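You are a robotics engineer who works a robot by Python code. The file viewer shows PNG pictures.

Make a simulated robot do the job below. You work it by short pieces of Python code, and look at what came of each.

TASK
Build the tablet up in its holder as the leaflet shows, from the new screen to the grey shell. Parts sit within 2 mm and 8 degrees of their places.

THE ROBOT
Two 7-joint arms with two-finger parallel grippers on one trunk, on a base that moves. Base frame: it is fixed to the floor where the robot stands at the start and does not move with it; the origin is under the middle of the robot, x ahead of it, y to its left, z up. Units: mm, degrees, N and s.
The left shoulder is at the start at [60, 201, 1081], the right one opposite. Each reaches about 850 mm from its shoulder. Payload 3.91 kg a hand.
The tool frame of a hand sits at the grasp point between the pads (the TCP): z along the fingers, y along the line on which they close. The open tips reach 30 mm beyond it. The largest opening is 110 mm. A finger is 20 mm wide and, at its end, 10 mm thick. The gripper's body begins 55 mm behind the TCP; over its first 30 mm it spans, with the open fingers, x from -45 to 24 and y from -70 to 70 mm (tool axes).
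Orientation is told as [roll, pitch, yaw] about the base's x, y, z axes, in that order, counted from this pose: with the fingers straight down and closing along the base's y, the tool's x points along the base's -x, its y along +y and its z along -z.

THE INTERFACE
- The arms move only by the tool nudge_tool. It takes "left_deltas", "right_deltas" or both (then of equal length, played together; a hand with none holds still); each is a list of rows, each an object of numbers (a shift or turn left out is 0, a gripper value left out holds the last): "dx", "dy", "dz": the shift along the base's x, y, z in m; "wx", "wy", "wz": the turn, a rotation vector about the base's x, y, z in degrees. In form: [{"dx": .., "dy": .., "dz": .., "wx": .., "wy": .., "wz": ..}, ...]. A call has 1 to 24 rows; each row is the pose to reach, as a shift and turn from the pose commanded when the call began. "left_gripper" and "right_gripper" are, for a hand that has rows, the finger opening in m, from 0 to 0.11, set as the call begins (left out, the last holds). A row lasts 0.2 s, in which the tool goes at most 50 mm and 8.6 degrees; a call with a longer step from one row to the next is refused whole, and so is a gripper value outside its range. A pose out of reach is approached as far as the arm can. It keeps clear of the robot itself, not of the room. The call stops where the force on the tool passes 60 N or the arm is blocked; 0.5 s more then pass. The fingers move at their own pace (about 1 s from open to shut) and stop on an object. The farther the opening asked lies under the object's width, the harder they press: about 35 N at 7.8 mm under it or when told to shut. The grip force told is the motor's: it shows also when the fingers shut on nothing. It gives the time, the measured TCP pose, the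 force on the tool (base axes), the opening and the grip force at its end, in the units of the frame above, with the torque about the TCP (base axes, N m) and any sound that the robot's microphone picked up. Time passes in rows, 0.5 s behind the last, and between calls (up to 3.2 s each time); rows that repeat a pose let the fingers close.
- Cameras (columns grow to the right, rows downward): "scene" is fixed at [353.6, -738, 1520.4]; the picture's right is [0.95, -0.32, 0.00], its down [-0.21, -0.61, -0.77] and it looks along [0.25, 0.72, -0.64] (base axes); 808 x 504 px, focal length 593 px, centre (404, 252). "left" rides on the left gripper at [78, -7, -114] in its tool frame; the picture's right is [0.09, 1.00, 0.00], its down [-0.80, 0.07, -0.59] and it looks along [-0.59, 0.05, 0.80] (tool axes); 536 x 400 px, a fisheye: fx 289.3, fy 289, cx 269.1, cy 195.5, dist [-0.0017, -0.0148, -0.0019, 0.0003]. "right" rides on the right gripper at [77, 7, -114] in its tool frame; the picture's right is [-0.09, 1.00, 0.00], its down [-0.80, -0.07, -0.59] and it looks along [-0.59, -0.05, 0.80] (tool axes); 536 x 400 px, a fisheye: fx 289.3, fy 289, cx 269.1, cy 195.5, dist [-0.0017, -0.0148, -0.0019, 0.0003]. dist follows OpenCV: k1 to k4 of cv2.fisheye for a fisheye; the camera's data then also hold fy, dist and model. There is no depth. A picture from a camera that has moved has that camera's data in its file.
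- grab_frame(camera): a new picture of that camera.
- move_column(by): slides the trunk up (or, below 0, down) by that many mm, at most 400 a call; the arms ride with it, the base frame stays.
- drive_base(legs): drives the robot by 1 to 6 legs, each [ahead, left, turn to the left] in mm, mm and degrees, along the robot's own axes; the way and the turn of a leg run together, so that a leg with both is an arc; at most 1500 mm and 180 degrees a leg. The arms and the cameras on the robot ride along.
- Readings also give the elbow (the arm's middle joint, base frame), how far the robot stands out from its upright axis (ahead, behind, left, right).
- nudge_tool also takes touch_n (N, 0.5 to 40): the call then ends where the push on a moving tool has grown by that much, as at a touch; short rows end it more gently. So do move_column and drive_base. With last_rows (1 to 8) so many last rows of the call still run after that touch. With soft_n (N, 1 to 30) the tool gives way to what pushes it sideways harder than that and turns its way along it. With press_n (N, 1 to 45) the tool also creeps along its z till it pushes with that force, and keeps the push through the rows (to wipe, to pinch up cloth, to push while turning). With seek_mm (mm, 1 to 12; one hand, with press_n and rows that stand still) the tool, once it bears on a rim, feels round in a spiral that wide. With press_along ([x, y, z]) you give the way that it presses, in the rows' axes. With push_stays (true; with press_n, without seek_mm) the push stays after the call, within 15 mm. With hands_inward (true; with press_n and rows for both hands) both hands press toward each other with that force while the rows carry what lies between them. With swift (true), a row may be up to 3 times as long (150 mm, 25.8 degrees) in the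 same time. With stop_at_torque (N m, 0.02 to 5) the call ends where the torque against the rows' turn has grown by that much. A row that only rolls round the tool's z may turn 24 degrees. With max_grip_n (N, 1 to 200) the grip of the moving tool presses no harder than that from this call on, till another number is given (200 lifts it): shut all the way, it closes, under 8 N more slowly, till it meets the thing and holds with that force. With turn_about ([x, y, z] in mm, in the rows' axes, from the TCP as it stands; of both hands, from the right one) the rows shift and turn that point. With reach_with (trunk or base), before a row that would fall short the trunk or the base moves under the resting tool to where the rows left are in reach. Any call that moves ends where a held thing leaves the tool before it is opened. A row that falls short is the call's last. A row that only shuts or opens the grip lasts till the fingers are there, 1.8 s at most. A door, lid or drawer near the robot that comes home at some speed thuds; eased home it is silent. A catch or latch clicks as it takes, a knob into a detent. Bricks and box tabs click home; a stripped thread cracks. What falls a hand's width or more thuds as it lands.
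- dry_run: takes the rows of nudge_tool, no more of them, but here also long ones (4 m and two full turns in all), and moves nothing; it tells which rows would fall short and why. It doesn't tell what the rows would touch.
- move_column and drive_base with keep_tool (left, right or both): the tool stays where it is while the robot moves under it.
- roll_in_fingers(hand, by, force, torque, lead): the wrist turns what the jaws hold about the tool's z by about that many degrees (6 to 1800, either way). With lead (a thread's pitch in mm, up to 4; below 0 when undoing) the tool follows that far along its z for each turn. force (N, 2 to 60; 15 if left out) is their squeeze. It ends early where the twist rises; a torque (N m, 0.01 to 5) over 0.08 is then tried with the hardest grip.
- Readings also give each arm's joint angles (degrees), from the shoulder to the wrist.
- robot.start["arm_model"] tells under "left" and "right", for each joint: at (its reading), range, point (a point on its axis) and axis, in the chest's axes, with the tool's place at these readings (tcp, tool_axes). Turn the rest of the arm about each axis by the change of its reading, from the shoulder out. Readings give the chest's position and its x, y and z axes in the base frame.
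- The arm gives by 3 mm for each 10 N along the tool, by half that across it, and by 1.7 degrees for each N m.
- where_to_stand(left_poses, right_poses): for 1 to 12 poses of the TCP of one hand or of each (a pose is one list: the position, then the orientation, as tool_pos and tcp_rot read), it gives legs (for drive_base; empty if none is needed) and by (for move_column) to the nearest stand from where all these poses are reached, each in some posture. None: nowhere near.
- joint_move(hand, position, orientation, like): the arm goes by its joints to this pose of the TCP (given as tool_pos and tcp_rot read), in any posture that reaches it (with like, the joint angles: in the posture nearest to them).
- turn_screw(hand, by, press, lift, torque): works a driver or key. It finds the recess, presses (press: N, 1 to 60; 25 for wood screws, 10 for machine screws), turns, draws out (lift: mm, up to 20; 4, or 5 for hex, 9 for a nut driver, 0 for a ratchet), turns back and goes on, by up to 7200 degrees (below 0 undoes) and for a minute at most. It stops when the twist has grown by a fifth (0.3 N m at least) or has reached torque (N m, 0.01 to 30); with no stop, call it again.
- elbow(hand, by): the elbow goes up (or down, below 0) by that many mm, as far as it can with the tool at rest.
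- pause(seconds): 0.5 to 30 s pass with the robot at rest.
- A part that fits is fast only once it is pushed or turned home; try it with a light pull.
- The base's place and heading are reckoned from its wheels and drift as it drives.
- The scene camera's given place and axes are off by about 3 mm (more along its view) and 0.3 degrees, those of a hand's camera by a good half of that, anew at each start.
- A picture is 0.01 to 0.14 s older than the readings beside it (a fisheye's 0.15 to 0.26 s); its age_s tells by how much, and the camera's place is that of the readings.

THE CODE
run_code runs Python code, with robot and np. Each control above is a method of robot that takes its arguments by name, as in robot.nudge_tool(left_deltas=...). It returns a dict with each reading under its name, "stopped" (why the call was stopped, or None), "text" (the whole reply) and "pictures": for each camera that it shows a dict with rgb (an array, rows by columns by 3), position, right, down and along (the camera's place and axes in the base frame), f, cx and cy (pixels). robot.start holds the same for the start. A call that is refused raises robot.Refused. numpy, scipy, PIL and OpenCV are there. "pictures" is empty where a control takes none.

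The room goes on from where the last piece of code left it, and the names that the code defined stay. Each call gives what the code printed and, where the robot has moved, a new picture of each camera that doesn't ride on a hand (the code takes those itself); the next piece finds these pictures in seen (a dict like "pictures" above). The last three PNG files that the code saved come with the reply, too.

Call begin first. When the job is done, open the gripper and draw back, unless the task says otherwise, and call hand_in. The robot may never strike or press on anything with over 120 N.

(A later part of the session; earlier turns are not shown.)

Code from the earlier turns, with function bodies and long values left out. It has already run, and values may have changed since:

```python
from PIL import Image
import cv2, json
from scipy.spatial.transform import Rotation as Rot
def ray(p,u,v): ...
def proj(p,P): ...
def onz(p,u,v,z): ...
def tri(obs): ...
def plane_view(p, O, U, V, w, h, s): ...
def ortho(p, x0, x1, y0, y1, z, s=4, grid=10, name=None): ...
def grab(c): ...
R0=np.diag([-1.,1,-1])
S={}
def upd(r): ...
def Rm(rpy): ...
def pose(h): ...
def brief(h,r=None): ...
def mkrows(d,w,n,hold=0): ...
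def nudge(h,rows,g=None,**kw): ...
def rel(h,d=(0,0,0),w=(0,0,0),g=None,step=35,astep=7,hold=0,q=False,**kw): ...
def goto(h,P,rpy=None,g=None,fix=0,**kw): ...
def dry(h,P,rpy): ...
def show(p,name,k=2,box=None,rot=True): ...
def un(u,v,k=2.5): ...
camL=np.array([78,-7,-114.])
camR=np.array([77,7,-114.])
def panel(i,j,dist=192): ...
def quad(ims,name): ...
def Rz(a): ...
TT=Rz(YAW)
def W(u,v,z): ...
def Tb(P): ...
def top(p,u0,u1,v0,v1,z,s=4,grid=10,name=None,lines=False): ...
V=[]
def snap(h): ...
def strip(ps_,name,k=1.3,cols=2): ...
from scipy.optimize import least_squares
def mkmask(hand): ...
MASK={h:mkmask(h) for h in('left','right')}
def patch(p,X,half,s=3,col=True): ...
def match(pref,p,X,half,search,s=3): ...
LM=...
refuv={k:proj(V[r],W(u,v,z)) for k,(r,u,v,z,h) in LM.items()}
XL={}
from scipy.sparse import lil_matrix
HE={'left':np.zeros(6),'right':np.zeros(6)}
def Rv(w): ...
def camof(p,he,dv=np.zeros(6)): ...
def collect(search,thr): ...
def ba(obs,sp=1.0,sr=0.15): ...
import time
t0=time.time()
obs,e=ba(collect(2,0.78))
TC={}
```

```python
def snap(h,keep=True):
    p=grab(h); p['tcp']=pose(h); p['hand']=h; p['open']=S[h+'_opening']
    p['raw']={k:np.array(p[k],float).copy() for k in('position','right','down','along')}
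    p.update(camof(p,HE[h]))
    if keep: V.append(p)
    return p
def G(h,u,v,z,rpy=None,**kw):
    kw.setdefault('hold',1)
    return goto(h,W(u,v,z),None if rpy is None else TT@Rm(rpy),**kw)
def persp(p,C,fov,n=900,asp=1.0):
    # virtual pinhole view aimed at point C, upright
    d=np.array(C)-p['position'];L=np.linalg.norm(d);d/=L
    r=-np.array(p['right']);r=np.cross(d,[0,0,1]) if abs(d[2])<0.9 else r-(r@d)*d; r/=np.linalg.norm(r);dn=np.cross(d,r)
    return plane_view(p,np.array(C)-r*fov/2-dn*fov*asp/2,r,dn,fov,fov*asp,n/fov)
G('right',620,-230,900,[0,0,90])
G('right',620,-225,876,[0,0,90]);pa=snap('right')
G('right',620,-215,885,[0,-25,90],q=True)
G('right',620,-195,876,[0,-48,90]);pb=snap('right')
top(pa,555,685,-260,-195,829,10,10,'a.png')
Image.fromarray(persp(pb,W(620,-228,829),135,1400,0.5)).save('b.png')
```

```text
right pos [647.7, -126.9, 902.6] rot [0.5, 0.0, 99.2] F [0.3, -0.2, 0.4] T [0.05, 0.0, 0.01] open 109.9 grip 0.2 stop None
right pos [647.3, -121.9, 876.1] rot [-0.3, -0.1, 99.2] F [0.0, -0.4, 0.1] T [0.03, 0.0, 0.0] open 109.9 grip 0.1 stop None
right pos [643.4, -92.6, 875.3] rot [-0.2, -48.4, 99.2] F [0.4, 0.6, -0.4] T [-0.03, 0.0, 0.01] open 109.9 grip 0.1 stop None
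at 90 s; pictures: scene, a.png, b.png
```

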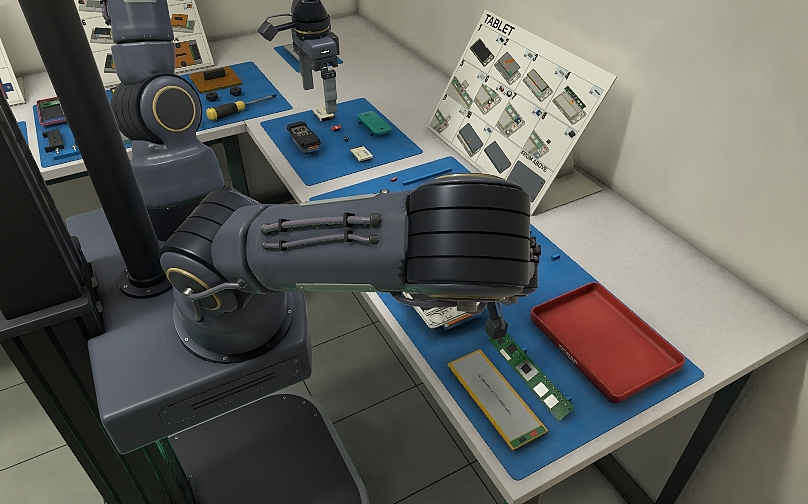

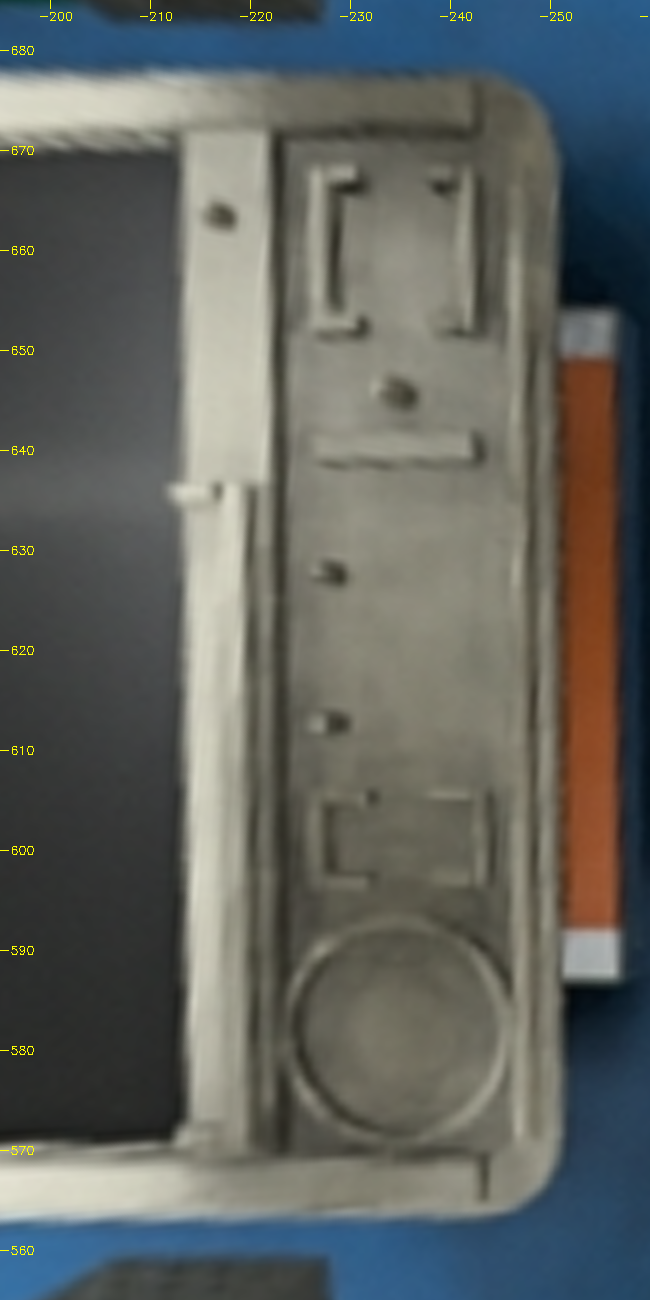

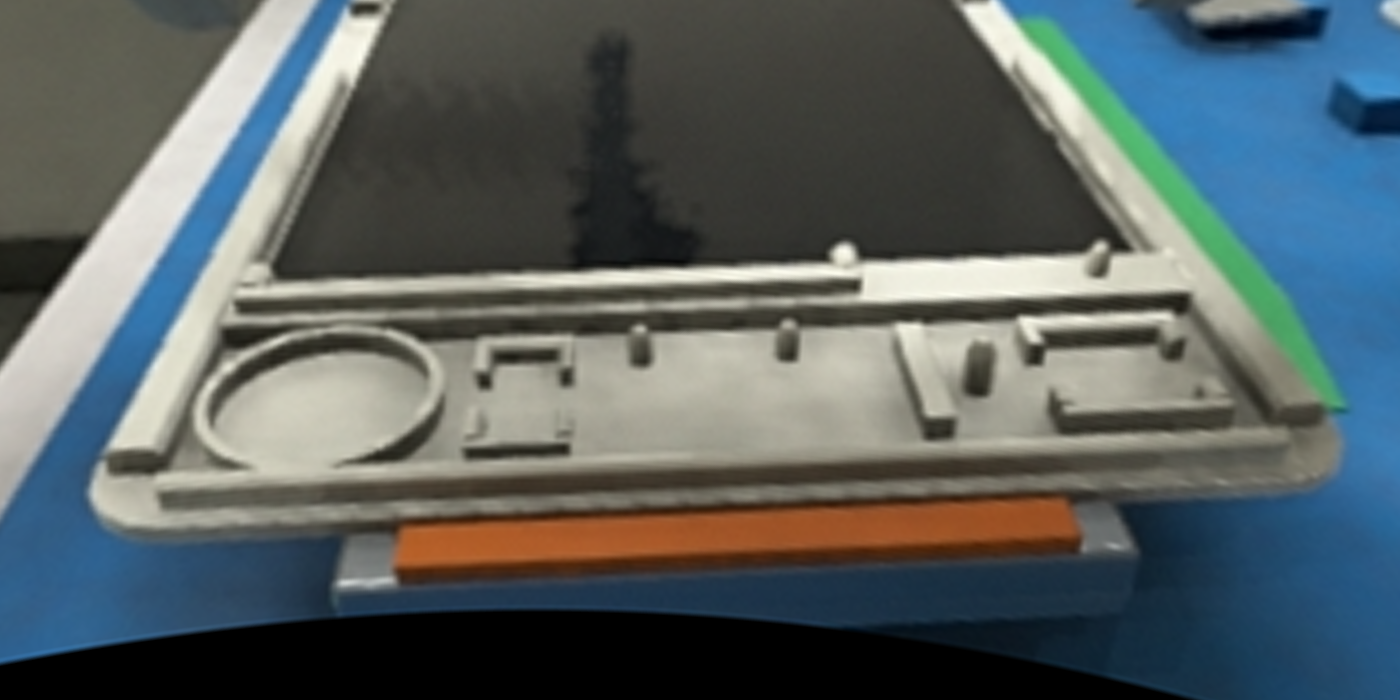

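```python
print(S['right_elbow'],S['right_joint angles'])
G('right',620,-110,878,[0,-48,90]);pc=snap('right')
G('right',620,-30,878,[0,-48,90]);pd_=snap('right')
G('right',620,-60,900,[0,-20,90],q=True)
G('right',620,-55,876,[0,0,90]);pe=snap('right')
G('right',620,-135,876,[0,0,90]);pf=snap('right')
Image.fromarray(np.vstack([persp(pc,W(620,-135,829),140,1400,0.45),persp(pd_,W(620,-58,829),135,1400,0.4)])).save('a.png')
Image.fromarray(np.hstack([top(pe,555,685,-90,-35,829,10,10),top(pf,555,685,-175,-95,829,10,10)])).save('b.png')
print(S['right_elbow'],S['right_joint angles'])
```

```text
[515.3, -412.1, 1228.3] [52.8, 47.7, 38.5, 113.8, -2.0, 36.7, -110.2]
right pos [628.2, -8.0, 879.0] rot [-0.4, -47.6, 99.7] F [0.1, 1.1, -1.2] T [0.01, -0.02, -0.02] open 109.9 grip 0.1 stop None
right pos [615.2, 72.7, 876.0] rot [0.3, -47.9, 99.1] F [-0.2, 0.3, 0.1] T [-0.03, 0.01, -0.01] open 109.9 grip 0.1 stop None
right pos [620.3, 45.4, 874.4] rot [0.1, -0.2, 99.2] F [0.0, 0.9, 0.4] T [0.06, -0.02, -0.01] open 109.9 grip 0.1 stop None
right pos [635.7, -33.7, 880.6] rot [0.1, -0.1, 99.5] F [-1.0, 0.8, -0.4] T [-0.02, -0.03, -0.02] open 109.9 grip 0.1 stop None
[512.7, -135.6, 1357.1] [-28.0, 40.9, -16.6, 116.8, -17.0, 29.9, -60.1]
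at 96 s; pictures: scene, a.png, b.png
```

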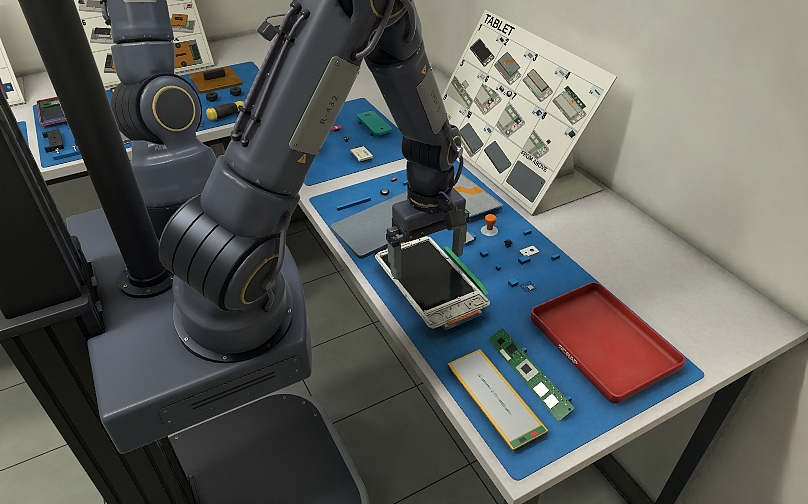

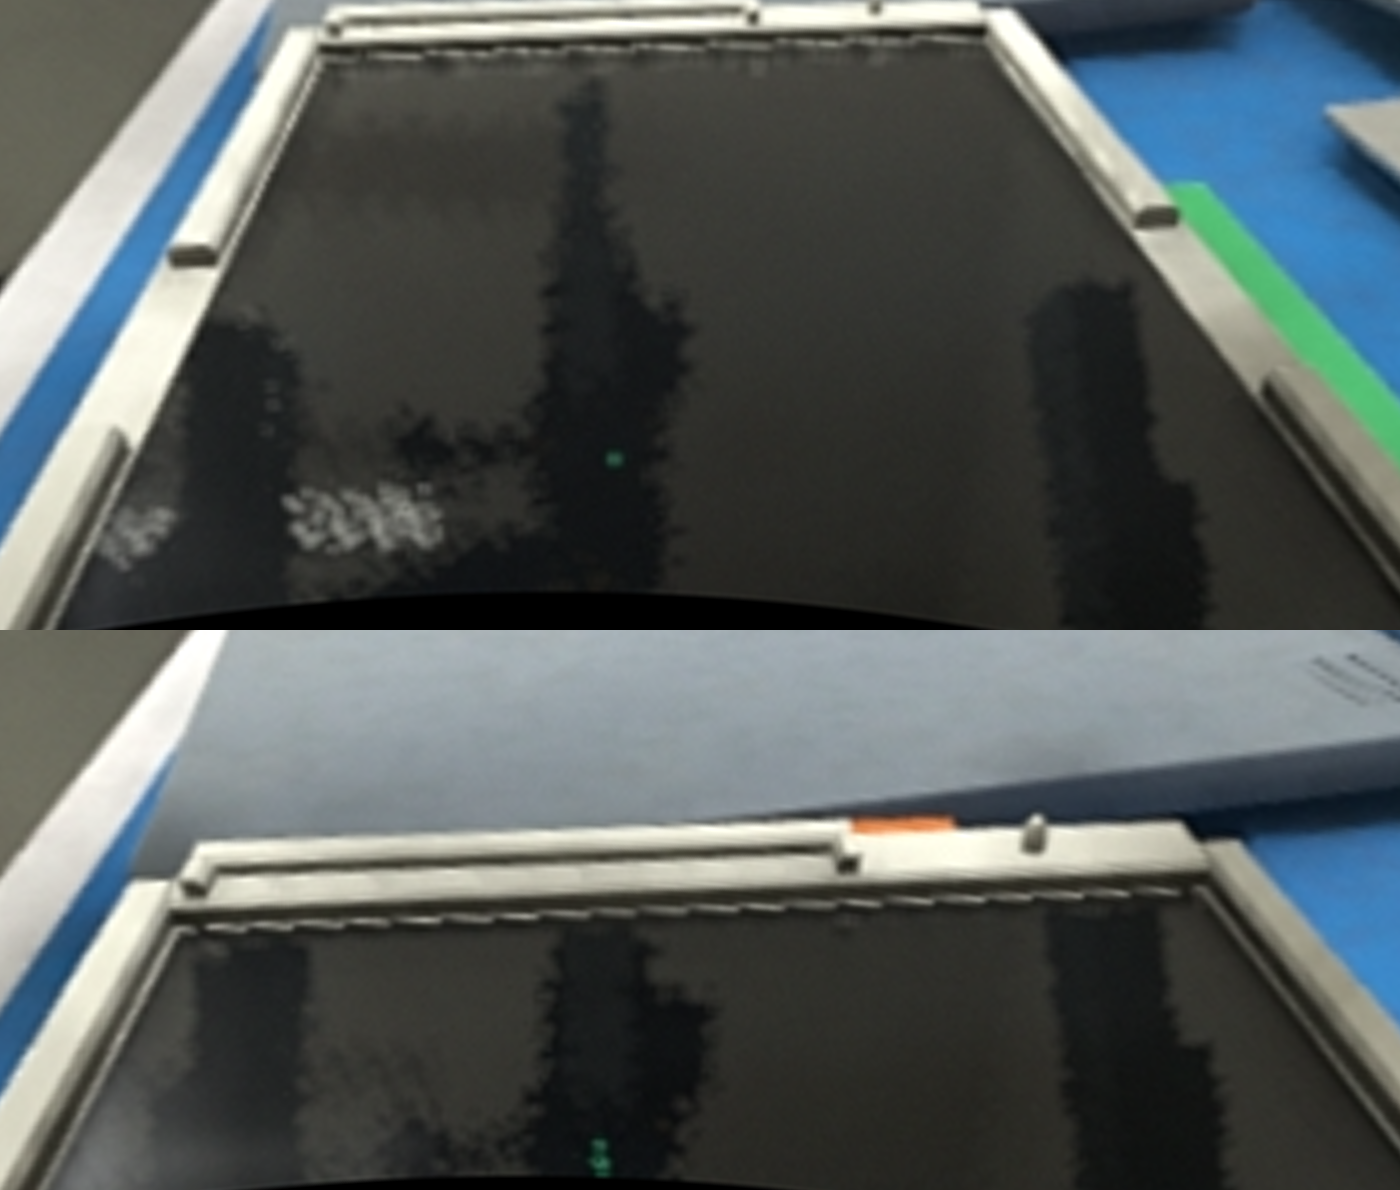

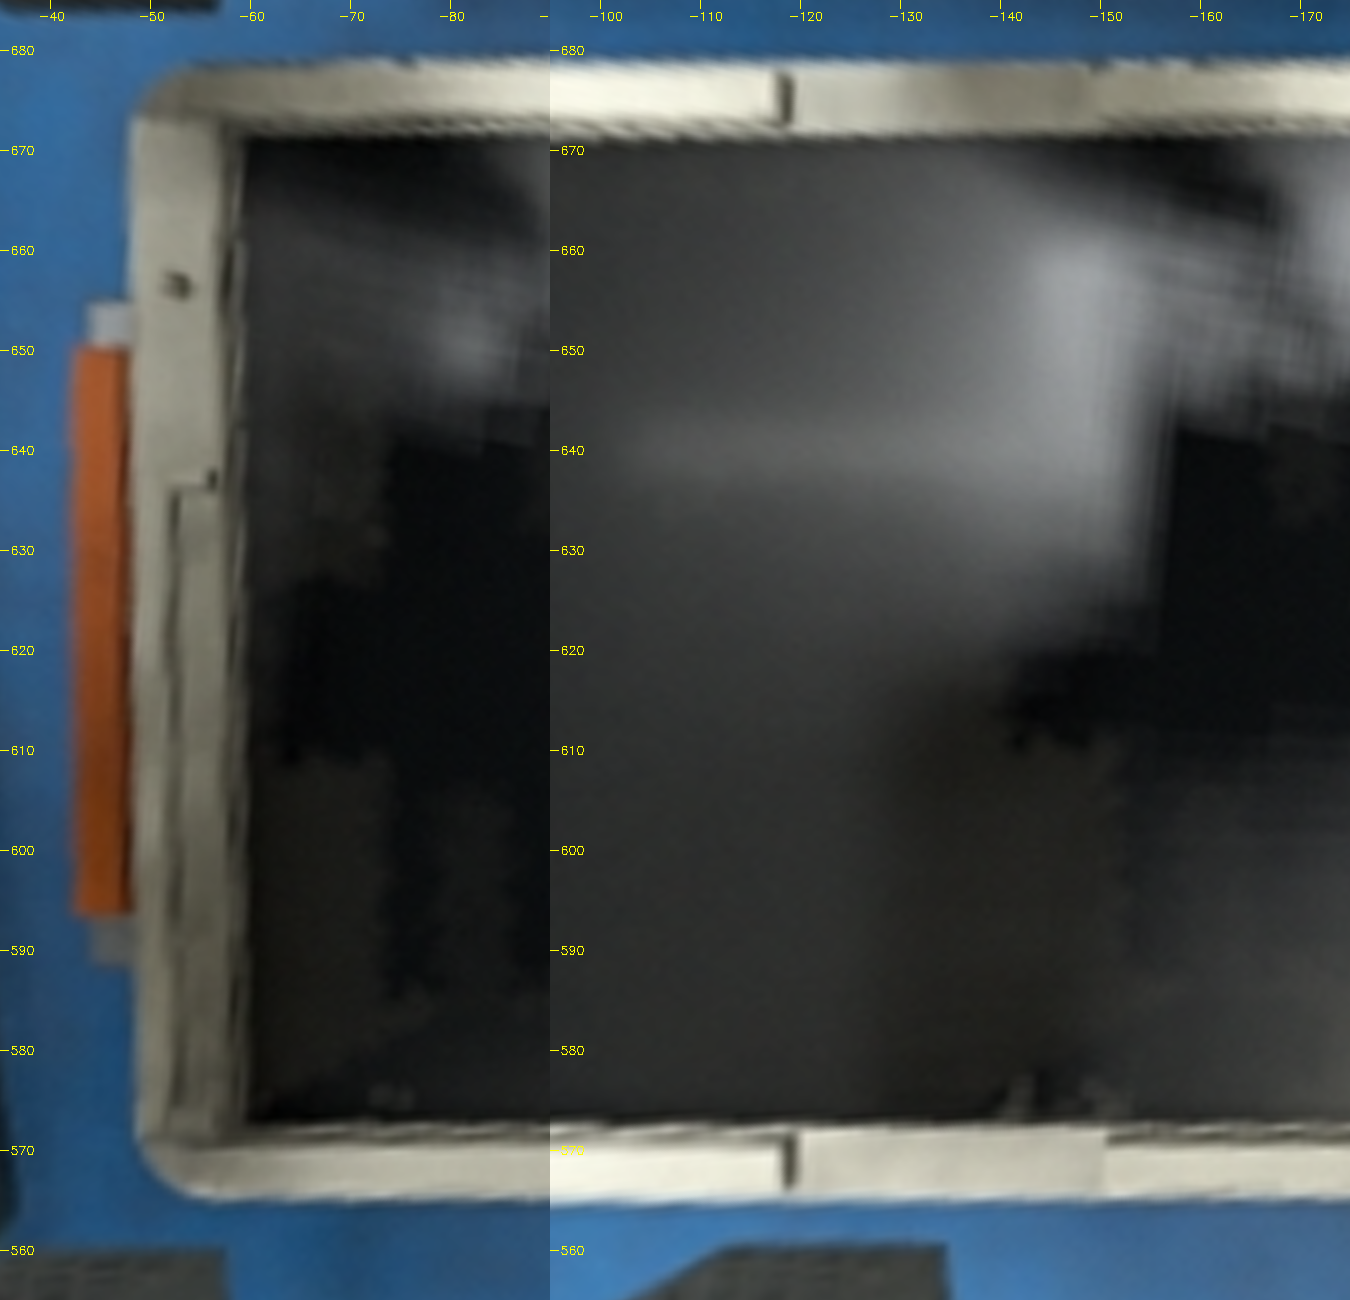

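```python
ia,ie,if_=[next(i for i,p in enumerate(V) if p is q) for q in (pa,pe,pf)]
print(ia,ie,if_,len(V))
for i in (32,33,34): V[i]['skip']=True
new={'ring':(ia,581.5,-235,830,12),'campk':(ia,660,-235,830,9),'vib':(ia,601,-235,830,9),'wall':(ia,642,-235,830,8),'pinR':(ia,663,-217,831,4),'p1':(ia,627.5,-228,829,4),'p2':(ia,612.5,-228,829,4),
'ledgeR':(ia,636,-216,831,6),'frNR':(ia,568,-246,828,7),'clR1':(ia,650,-254,826,5),'clR2':(ia,591,-254,826,5),'gFR':(ia,670,-213,830,4),'gNR':(ia,571,-213,830,4),
'n1':(if_,675,-119,830,5),'n2':(if_,568,-119,830,5),'clL1':(ie,651,-45,826,5),'clL2':(ie,593,-45,826,5),'gFL':(ie,671,-59,828,5),'gNL':(ie,572,-59,828,5),'ledgeL':(ie,637,-55,831,4)}
for k,(r,u,v,z,h) in new.items():
    LM[k]=(r,u,v,z,h);refuv[k]=proj(V[r],W(u,v,829));XL[k]=onz(V[r],*refuv[k],z)
def addlm(k,r,u,v,zv,z,h):
    LM[k]=(r,u,v,z,h);refuv[k]=proj(V[r],W(u,v,zv));XL[k]=onz(V[r],*refuv[k],z)
addlm('spL',5,0,0,0,0,0) if False else None
obs,e=ba(collect(5,0.75))
obs,e=ba(collect(2,0.75))
for k in list(new)+['pinL','frFL','frFR','frNL']: print(k,Tb(XL[k]).round(1),sum(o[0]==k for o in obs),np.round(np.median([x for x,o in zip(e,obs) if o[0]==k] or [9]),2))
for i in (ia,ie,if_): print(V[i]['dv'].round(2),sum(o[1]==i for o in obs))
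```

```text
31 35 36 37
487 median px 0.17 >1px 27 [-0.36  3.46  3.48 -0.22  0.12  0.11] [ 1.26 -1.3   2.69 -0.33  0.08 -0.07]
473 median px 0.16 >1px 13 [-0.4   3.29  3.75 -0.22  0.13  0.1 ] [ 1.34 -1.31  2.79 -0.29  0.06 -0.06]
ring [ 581.7 -235.4  830. ] 0 9.0
campk [ 659.7 -235.4  830. ] 0 9.0
vib [ 601.1 -235.4  830. ] 0 9.0
wall [ 641.7 -234.3  829.9] 3 0.09
pinR [ 662.1 -217.   831.1] 9 0.16
p1 [ 627.6 -226.6  828.3] 5 0.2
p2 [ 612.5 -226.4  828.2] 4 0.19
ledgeR [ 635.8 -215.2  829.7] 3 0.26
frNR [ 567.6 -244.2  827.5] 7 0.16
clR1 [ 650.4 -252.2  826.4] 6 0.19
clR2 [ 590.4 -251.9  825.6] 6 0.19
gFR [ 669.7 -212.4  829.8] 11 0.23
gNR [ 570.9 -212.1  829.5] 10 0.35
n1 [ 673.7 -118.8  827.9] 8 0.29
n2 [ 565.6 -119.8  829.6] 9 0.3
clL1 [649.3 -41.4 826.5] 8 0.3
clL2 [590.3 -41.3 826.4] 4 0.34
gFL [668.8 -57.1 829.2] 11 0.21
gNL [569.8 -57.8 830.2] 9 0.46
ledgeL [634.5 -54.1 831.1] 6 0.17
pinL [654.5 -51.5 830.7] 10 0.22
frFL [672.7 -50.1 828.5] 8 0.2
frFR [ 673.  -244.4  828.3] 11 0.39
frNL [567.4 -50.9 828.9] 5 0.18
[ 0.13  0.87 -0.36  0.04  0.06 -0.03] 11
[-1.93  0.67  0.63  0.08  0.14 -0.03] 14
[-1.62 -1.54  1.03 -0.02 -0.07  0.13] 9
at 96 s; pictures: none, as the robot has not moved
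```

```python
OBS={}
for o,x in zip(obs,e):
    if x<0.45: OBS.setdefault(o[0],[]).append((o[1],o[2]))
def toolmask(p,extra=None):
    # mask of the fingers for the present opening
    h=p['hand'];c=TC[h];m=np.ones((400,536),np.uint8);w=p['open']/2
    for sg in(1,-1):
        pts=np.array([[x,sg*(w+y),z] for x in(-11.5,11.5) for y,z in((-1.5,31),(11,31),(17,0),(20,-60),(-1.5,-60))],float)
        cv2.fillConvexPoly(m,cv2.convexHull(proj(c,pts).round().astype(np.int32)),0)
    if extra is not None: cv2.fillConvexPoly(m,cv2.convexHull(proj(c,np.array(extra,float)).round().astype(np.int32)),0)
    m[203:]=0;m[:2]=0
    yy,xx=np.mgrid[:400,:536]; m[np.hypot(xx-269,yy-195)>285]=0
    return m
def patch(p,X,half,s=3,col=True):
    n=int(half*s); a=np.arange(-n,n+1)/s
    A_,B_=np.meshgrid(a,a)
    P=X+A_[...,None]*(TT@[0,-1,0])+B_[...,None]*(TT@[-1,0,0])
    uv=proj(p,P).astype(np.float32)
    im=cv2.remap(p['rgb'],uv[...,0],uv[...,1],cv2.INTER_CUBIC).astype(np.float32)
    m=cv2.remap(p['mask'] if 'mask' in p else MASK[p['hand']],uv[...,0],uv[...,1],cv2.INTER_NEAREST)
    return im,m
GONE=set()
def unit(v): return v/np.linalg.norm(v)
def toolpose(p):
    c=TC[p['hand']];Ct=np.stack([c[k] for k in('right','down','along')],1);Cw=np.stack([p[k] for k in('right','down','along')],1)
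    R=Cw@Ct.T; return p['position']-R@c['position'],R
def rpyT(R): return Rot.from_matrix(TT.T@R@R0).as_euler('xyz',degrees=True)
def locate(p,extra=None,q=False,thr=0.7):
    p['mask']=toolmask(p,extra); h=p['hand']; dv=np.zeros(6); p.update(camof(p,HE[h]))
    for search in(5,1.7):
        Xs=[];uv=[];names=[]
        for k,ob in OBS.items():
            if k in GONE or len(ob)<2: continue
            X=XL[k];d=unit(X-p['position'])
            if d[2]>-0.45 or np.linalg.norm(X-p['position'])>330: continue
            i,ruv=max(ob,key=lambda o:unit(X-V[o[0]]['position'])@d)
            if unit(X-V[i]['position'])@d<0.88: continue
            m=match(V[i],p,onz(V[i],*ruv,X[2]),LM[k][4],search)
            if m and m[1]>thr: Xs.append(X);uv.append(m[0]);names.append(k)
        if len(Xs)<2: print('locate: too few',len(Xs));break
        Xs=np.array(Xs);uv=np.array(uv)
        def res(dv):
            c=dict(p);c.update(camof(p,HE[h],dv));e=((proj(c,Xs)-uv)/0.3).ravel()
            return np.r_[np.sign(e)*np.sqrt(4*np.log1p(e**2/4)),dv/[1,1,1,.12,.12,.12]]
        def res0(dv):
            c=dict(p);c.update(camof(p,HE[h],dv));e=((proj(c,Xs)-uv)/0.3).ravel()
            return np.r_[e,dv/[1,1,1,.12,.12,.12]]
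        dv=least_squares(res0,dv,loss='soft_l1',f_scale=2).x
        dv=least_squares(res,dv).x; p.update(camof(p,HE[h],dv))
        err=np.linalg.norm(proj(p,Xs)-uv,axis=1)
    p['dv']=dv;t,R=toolpose(p);p['t']=t;p['R']=R;p['names']=names
    if not q and len(Xs)>=2: print(h,'n',len(Xs),'ok',(err<0.7).sum(),'tip',Tb(t+30*R[:,2]).round(2),'rpy',rpyT(R).round(2),'read tip',Tb(p['tcp'][0]+30*p['tcp'][1][:,2]).round(1),'dv',dv[:3].round(1))
    return p
def look(h,extra=None,**kw): return locate(snap(h,False),extra,**kw)
def mv(h,du=0,dv=0,dz=0,w=(0,0,0),**kw):
    kw.setdefault('q',True)
    return rel(h,TT@[du,dv,dz],TT@np.array(w,float),**kw)
G('right',620,-200,885,[0,0,90])
look('right')
for d in [(0,0,0),(1,0,0),(1,0,0),(-1,0,0),(-1,0,0),(0,1,0),(0,1,0),(0,-1,0),(0,-1,0),(0,0,-1),(0,0,-1),(0,0,1),(0,0,-5),(0,0,10),(0,0,-10),(10,0,0),(-10,0,0)]:
    mv('right',*d);print(d,end=' ');look('right')
```

```text
right pos [641.6, -99.0, 884.5] rot [-0.2, 0.0, 99.3] F [-0.2, 0.4, 0.3] T [0.02, -0.01, 0.03] open 109.9 grip 0.0 stop None
right n 13 ok 13 tip [ 618.92 -199.92  855.81] rpy [-3.500e-01  2.000e-02  8.993e+01] read tip [ 617.3 -201.4  854.5] dv [-0.1  0.4  0.9]
(0, 0, 0) right n 13 ok 13 tip [ 618.54 -200.26  855.25] rpy [-0.31  0.09 89.92] read tip [ 617.2 -201.4  854.5] dv [-0.3  0.1  0.4]
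(1, 0, 0) right n 13 ok 13 tip [ 618.88 -200.11  854.84] rpy [-3.200e-01  7.000e-02  8.992e+01] read tip [ 619.  -200.4  852.6] dv [-2.4 -0.5  2.1]
(1, 0, 0) right n 12 ok 11 tip [ 621.44 -199.3   854.25] rpy [-0.33  0.18 89.88] read tip [ 620.9 -200.3  854.1] dv [-1.6  0.9 -1.2]
(-1, 0, 0) right n 12 ok 10 tip [ 621.53 -199.88  853.41] rpy [-2.700e-01  6.000e-02  8.988e+01] read tip [ 619.5 -199.6  853.6] dv [-0.  -0.3 -0.3]
(-1, 0, 0) right n 13 ok 13 tip [ 620.51 -198.83  853.2 ] rpy [-3.300e-01 -1.000e-02  8.987e+01] read tip [ 619.  -200.3  852.7] dv [ 0.7  0.6 -1.1]
(0, 1, 0) right n 12 ok 11 tip [ 618.83 -199.28  853.55] rpy [-0.28  0.1  89.9 ] read tip [ 617.9 -199.3  852.8] dv [-0.8 -0.6  0.3]
(0, 1, 0) right n 12 ok 11 tip [ 619.52 -198.97  852.92] rpy [-0.29  0.11 89.9 ] read tip [ 619.1 -200.2  852.8] dv [-1.2 -0.5 -0.6]
(0, -1, 0) right n 13 ok 12 tip [ 619.63 -198.1   852.4 ] rpy [-0.29  0.09 89.9 ] read tip [ 619.1 -200.1  852.8] dv [-1.2  0.3 -1.2]
(0, -1, 0) right n 12 ok 11 tip [ 619.64 -198.16  852.45] rpy [-2.600e-01  4.000e-02  8.989e+01] read tip [ 619.7 -201.1  851.1] dv [-0.5  1.4  0.8]
(0, 0, -1) right n 12 ok 11 tip [ 619.55 -199.6   851.71] rpy [-0.3   0.09 89.89] read tip [ 618.8 -200.5  849.8] dv [-0.4 -0.6 -0.2]
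(0, 0, -1) right n 12 ok 12 tip [ 619.48 -198.76  851.02] rpy [-0.36  0.09 89.88] read tip [ 618.4 -200.5  849.3] dv [0.3 0.8 0.7]
(0, 0, 1) right n 12 ok 12 tip [ 619.02 -198.9   850.41] rpy [-0.32  0.1  89.9 ] read tip [ 616.9 -200.2  851.7] dv [0.1 0.7 0.1]
(0, 0, -5) right n 12 ok 11 tip [ 619.28 -198.74  849.19] rpy [-3.500e-01  7.000e-02  8.991e+01] read tip [ 618.4 -198.4  846.1] dv [-0.3  0.9  2.9]
(0, 0, 10) right n 12 ok 11 tip [ 619.75 -199.18  853.52] rpy [-0.25  0.13 89.91] read tip [ 619.5 -197.7  856.4] dv [-0.6 -0.3 -3. ]
(0, 0, -10) right n 12 ok 12 tip [ 620.21 -198.49  850.24] rpy [-3.700e-01  8.000e-02  8.988e+01] read tip [ 618.3 -200.5  846.6] dv [0.4 0.8 4.5]
(10, 0, 0) right n 9 ok 8 tip [ 628.93 -198.66  846.49] rpy [-2.70e-01  6.00e-02  8.99e+01] read tip [ 630.6 -200.   846.7] dv [-2.6  1.4  0.5]
(-10, 0, 0) right n 11 ok 9 tip [ 621.74 -198.8   846.08] rpy [-0.31  0.13 89.9 ] read tip [ 619.7 -200.7  845.6] dv [ 1.4  1.6 -0.7]
at 105 s; pictures: scene
```

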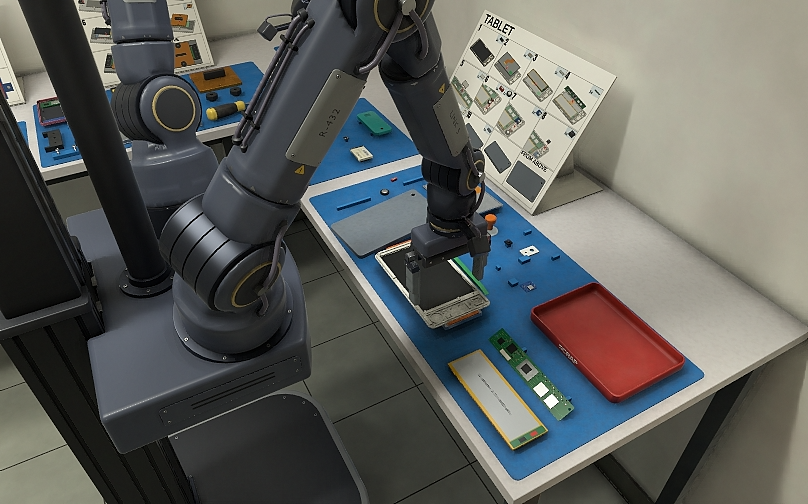

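```python
np.set_printoptions(suppress=True,linewidth=160)
def look(h,extra=None,wait=0.6,**kw):
    if wait: upd(robot.pause(seconds=wait))
    return locate(snap(h,False),extra,**kw)
mv('right',0,0,10)
look('right');look('right');look('right',wait=2)
for d in [(0,0,0),(0,0,0),(0,0,0),(1,0,0),(1,0,0),(-1,0,0),(-1,0,0),(0,1,0),(0,1,0),(0,-1,0),(0,-1,0),(0,0,-1),(0,0,-1),(0,0,1),(0,0,-5),(0,0,10),(0,0,-10),(10,0,0),(-10,0,0)]:
    mv('right',*d);print(d,S['trunk travel left (down, up)'],end=' ');look('right')
```

```text
right n 13 ok 13 tip [ 619.62 -199.87  856.44] rpy [-0.18  0.14 89.87] read tip [ 619.4 -201.1  856.6] dv [-0.8  0.2  0.2]
right n 13 ok 13 tip [ 619.62 -199.87  856.46] rpy [-0.19  0.14 89.87] read tip [ 619.4 -201.1  856.6] dv [-0.9  0.2  0.3]
right n 14 ok 14 tip [ 619.63 -199.9   856.47] rpy [-0.18  0.14 89.87] read tip [ 619.4 -201.1  856.6] dv [-0.8  0.1  0.3]
(0, 0, 0) [-524.0, 66.0] right n 13 ok 13 tip [ 619.62 -199.89  856.46] rpy [-0.19  0.14 89.87] read tip [ 619.4 -201.1  856.6] dv [-0.9  0.1  0.3]
(0, 0, 0) [-524.0, 66.0] right n 14 ok 14 tip [ 619.63 -199.91  856.47] rpy [-0.18  0.14 89.87] read tip [ 619.4 -201.1  856.6] dv [-0.8  0.1  0.3]
(0, 0, 0) [-524.0, 66.0] right n 13 ok 13 tip [ 619.61 -199.88  856.47] rpy [-0.19  0.14 89.87] read tip [ 619.4 -201.1  856.6] dv [-0.9  0.2  0.3]
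(1, 0, 0) [-524.0, 66.0] right n 13 ok 12 tip [ 621.58 -199.17  856.1 ] rpy [-0.23  0.19 89.89] read tip [ 620.1 -199.8  856.3] dv [-1.5 -0.5  0.4]
(1, 0, 0) [-524.0, 66.0] right n 13 ok 12 tip [ 622.59 -199.21  855.41] rpy [-0.19  0.14 89.89] read tip [ 621.  -200.9  854.3] dv [-0.5  0.4  0.1]
(-1, 0, 0) [-524.0, 66.0] right n 13 ok 12 tip [ 621.64 -199.31  855.15] rpy [-0.23  0.12 89.85] read tip [ 621.5 -200.4  854.4] dv [-1.4  0.2  1.5]
(-1, 0, 0) [-524.0, 66.0] right n 13 ok 12 tip [ 619.13 -199.03  855.35] rpy [-0.13  0.18 89.88] read tip [ 618.2 -199.1  854.3] dv [-1.3  0.7 -1.6]
(0, 1, 0) [-524.0, 66.0] right n 13 ok 13 tip [ 619.27 -198.23  854.69] rpy [-0.15  0.12 89.88] read tip [ 618.9 -198.8  855. ] dv [-1.   0.4 -0.1]
(0, 1, 0) [-524.0, 66.0] right n 13 ok 13 tip [ 619.27 -197.43  855.03] rpy [-0.18  0.19 89.88] read tip [ 618.4 -197.5  855.2] dv [-1.3  0.   0.2]
(0, -1, 0) [-524.0, 66.0] right n 12 ok 12 tip [ 619.65 -198.03  855.7 ] rpy [-0.15  0.19 89.89] read tip [ 618.2 -198.7  854.9] dv [-1.2  0.   0.5]
(0, -1, 0) [-524.0, 66.0] right n 13 ok 12 tip [ 620.4  -199.16  855.46] rpy [-0.18  0.16 89.89] read tip [ 619.  -200.4  855.7] dv [0.  0.6 0.3]
(0, 0, -1) [-524.0, 66.0] right n 12 ok 12 tip [ 619.54 -200.16  854.99] rpy [-0.13  0.18 89.87] read tip [ 617.9 -199.6  855.9] dv [-0.   0.2  0.2]
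(0, 0, -1) [-524.0, 66.0] right n 12 ok 12 tip [ 619.47 -199.36  854.39] rpy [-0.15  0.13 89.88] read tip [ 619.3 -200.4  853.8] dv [ 0.5  0.1 -0.1]
(0, 0, 1) [-524.0, 66.0] right n 11 ok 11 tip [ 619.05 -199.45  854.95] rpy [-0.14  0.13 89.87] read tip [ 617.8 -199.4  854.5] dv [ 0.6  0.2 -0.1]
(0, 0, -5) [-524.0, 66.0] right n 12 ok 11 tip [ 619.9  -199.12  850.27] rpy [-0.17  0.21 89.9 ] read tip [ 618.7 -199.9  849.3] dv [-0.5  1.  -0.3]
(0, 0, 10) [-524.0, 66.0] right n 14 ok 14 tip [ 618.55 -199.95  859.12] rpy [-0.21  0.13 89.89] read tip [ 618.6 -200.9  858.8] dv [0.3 0.4 0.8]
(0, 0, -10) [-524.0, 66.0] right n 11 ok 11 tip [ 619.35 -198.1   850.24] rpy [-0.12  0.12 89.88] read tip [ 618.7 -198.6  849.4] dv [-1.1  1.   0.4]
(10, 0, 0) [-524.0, 66.0] right n 10 ok 9 tip [ 629.2  -197.87  850.53] rpy [-0.14  0.17 89.91] read tip [ 628.  -199.   850.1] dv [0.3 0.7 0.1]
(-10, 0, 0) [-524.0, 66.0] right n 12 ok 12 tip [ 619.13 -197.76  850.99] rpy [-0.2   0.14 89.9 ] read tip [ 619.3 -198.6  850.3] dv [ 0.1 -0.5  0.7]
at 130 s; pictures: scene
```

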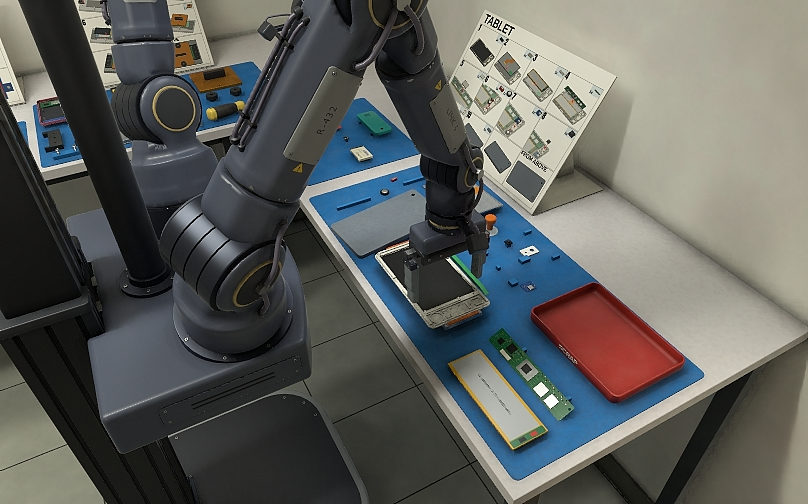

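```python
mv('right',0,0,8);look('right')
for d in [(0.2,0,0),(0.2,0,0),(0.2,0,0),(0,0.4,0),(0,0.4,0),(-0.6,0,0),(0,-0.6,0),(0,0,-0.1)]:
    mv('right',*d);print(d,end=' ');look('right')
for b in (-3,-3,-1,7):
    try:
        r=upd(robot.move_column(by=b));print(b,r['stopped'],r['t'],end=' ');look('right')
    except robot.Refused as ex: print(ex)
for d in [(0,0,-3),(0,0,-3),(0,0,6)]:
    mv('right',*d,step=0.5,touch_n=3);print(d,S['t'],end=' ');look('right')
```

```text
right n 13 ok 12 tip [ 619.31 -197.79  859.77] rpy [-0.17  0.16 89.88] read tip [ 619.1 -198.   858.7] dv [-0.   0.3 -0.5]
(0.2, 0, 0) right n 12 ok 12 tip [ 618.91 -197.87  859.19] rpy [-0.13  0.16 89.89] read tip [ 618.6 -198.2  858.2] dv [ 0.2  0.4 -0.6]
(0.2, 0, 0) right n 13 ok 12 tip [ 619.92 -197.84  859.52] rpy [-0.17  0.11 89.88] read tip [ 619.5 -198.   859.6] dv [-0.2  0.8 -1. ]
(0.2, 0, 0) right n 13 ok 13 tip [ 620.21 -198.44  858.95] rpy [-0.16  0.12 89.89] read tip [ 619.9 -198.6  859.1] dv [-0.3  0.7 -1.1]
(0, 0.4, 0) right n 13 ok 13 tip [ 620.25 -198.43  858.92] rpy [-0.16  0.12 89.88] read tip [ 619.9 -198.6  859.1] dv [-0.3  0.7 -1.1]
(0, 0.4, 0) right n 13 ok 13 tip [ 620.23 -198.44  858.9 ] rpy [-0.16  0.12 89.89] read tip [ 619.9 -198.6  859.1] dv [-0.3  0.7 -1.1]
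(-0.6, 0, 0) right n 13 ok 13 tip [ 618.76 -198.38  858.64] rpy [-0.13  0.08 89.89] read tip [ 617.5 -198.7  858. ] dv [-0.1  0.4  0.2]
(0, -0.6, 0) right n 13 ok 13 tip [ 618.8  -198.37  858.69] rpy [-0.15  0.07 89.88] read tip [ 617.6 -198.7  858.1] dv [-0.1  0.4  0.1]
(0, 0, -0.1) right n 12 ok 12 tip [ 619.18 -198.91  858.17] rpy [-0.14  0.07 89.87] read tip [ 619.  -199.3  858.6] dv [-0.1  0.4  0.2]
-3 None 140.4 right n 13 ok 13 tip [ 619.48 -198.67  855.44] rpy [-0.2   0.14 89.91] read tip [ 618.3 -198.5  855.1] dv [0.  0.  0.7]
-3 None 141.8 right n 12 ok 12 tip [ 619.46 -198.    852.28] rpy [-0.2   0.16 89.88] read tip [ 619.3 -198.6  852.4] dv [-0.   0.8  0.7]
-1 None 143.2 right n 12 ok 12 tip [ 619.23 -198.66  851.28] rpy [-0.13  0.17 89.9 ] read tip [ 619.1 -199.8  850.7] dv [-1.4  0.5 -0.2]
7 None 144.7 right n 13 ok 13 tip [ 619.63 -198.47  858.21] rpy [-0.15  0.13 89.89] read tip [ 618.1 -199.7  858.1] dv [-0.6 -0.4  0.4]
(0, 0, -3) 146.6 right n 13 ok 13 tip [ 619.37 -199.04  855.24] rpy [-0.2   0.18 89.91] read tip [ 618.7 -199.4  855.7] dv [-0.6  0.8  0.6]
(0, 0, -3) 148.8 right n 12 ok 12 tip [ 618.45 -197.6   851.97] rpy [-0.12  0.11 89.88] read tip [ 618.2 -198.7  850.6] dv [ 0.  -0.  -0.7]
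(0, 0, 6) 152.1 right n 13 ok 13 tip [ 618.9  -197.95  857.88] rpy [-0.16  0.11 89.88] read tip [ 618.1 -199.1  857.9] dv [-0.8  0.3 -0.4]
at 153 s; pictures: scene
```

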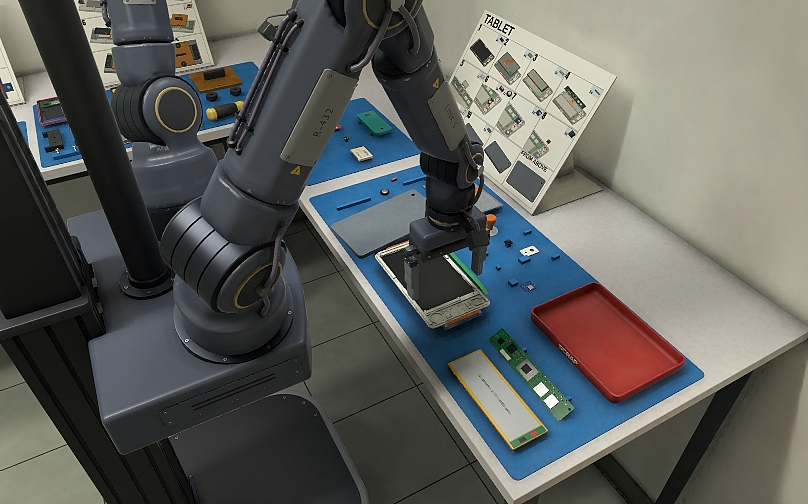

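```python
G('right',690,-185,900,[0,-20,0],q=True)
G('right',790,-180,868,[0,-40,0]);pg=look('right');V.append(pg)
G('right',780,-180,900,[0,-20,0],q=True)
G('right',780,-170,862,[0,0,0]);ph=look('right');V.append(ph)
Image.fromarray(np.vstack([persp(pg,W(805,-135,806),110,1300,0.5),persp(pg,W(770,-215,804),70,1300,0.45)])).save('a.png')
top(ph,740,860,-245,-95,804,9,10,'b.png')
G('right',760,-180,900,[0,0,0],q=True)
G('right',660,-390,900,[0,0,60],q=True)
G('right',630,-440,868,[0,-35,90]);pi_=look('right');V.append(pi_)
Image.fromarray(persp(pi_,W(635,-440,808),130,1300,0.6)).save('c.png')
```

```text
right pos [807.5, -50.9, 868.3] rot [0.1, -40.1, 9.6] F [-0.1, 0.7, -0.8] T [0.03, -0.03, 0.03] open 109.9 grip 0.1 stop None
right n 10 ok 8 tip [ 808.39 -179.26  845.59] rpy [ -0.01 -39.95   0.35] read tip [ 807.9 -180.5  845.4] dv [-1.6 -0.6 -0.5]
right pos [794.6, -41.7, 863.3] rot [0.0, 0.2, 9.1] F [-0.4, -0.5, 0.0] T [-0.01, 0.03, 0.0] open 109.9 grip 0.1 stop None
right n 12 ok 12 tip [ 778.18 -169.36  832.64] rpy [-0.08  0.12 -0.37] read tip [ 777.7 -169.6  833.3] dv [ 0.2 -0.2  0.2]
right pos [693.3, -328.0, 868.6] rot [0.1, -35.1, 99.4] F [0.3, 0.2, -0.5] T [0.0, -0.01, -0.02] open 109.9 grip 0.0 stop None
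locate: too few 0
at 168 s; pictures: scene, a.png, b.png, c.png
```

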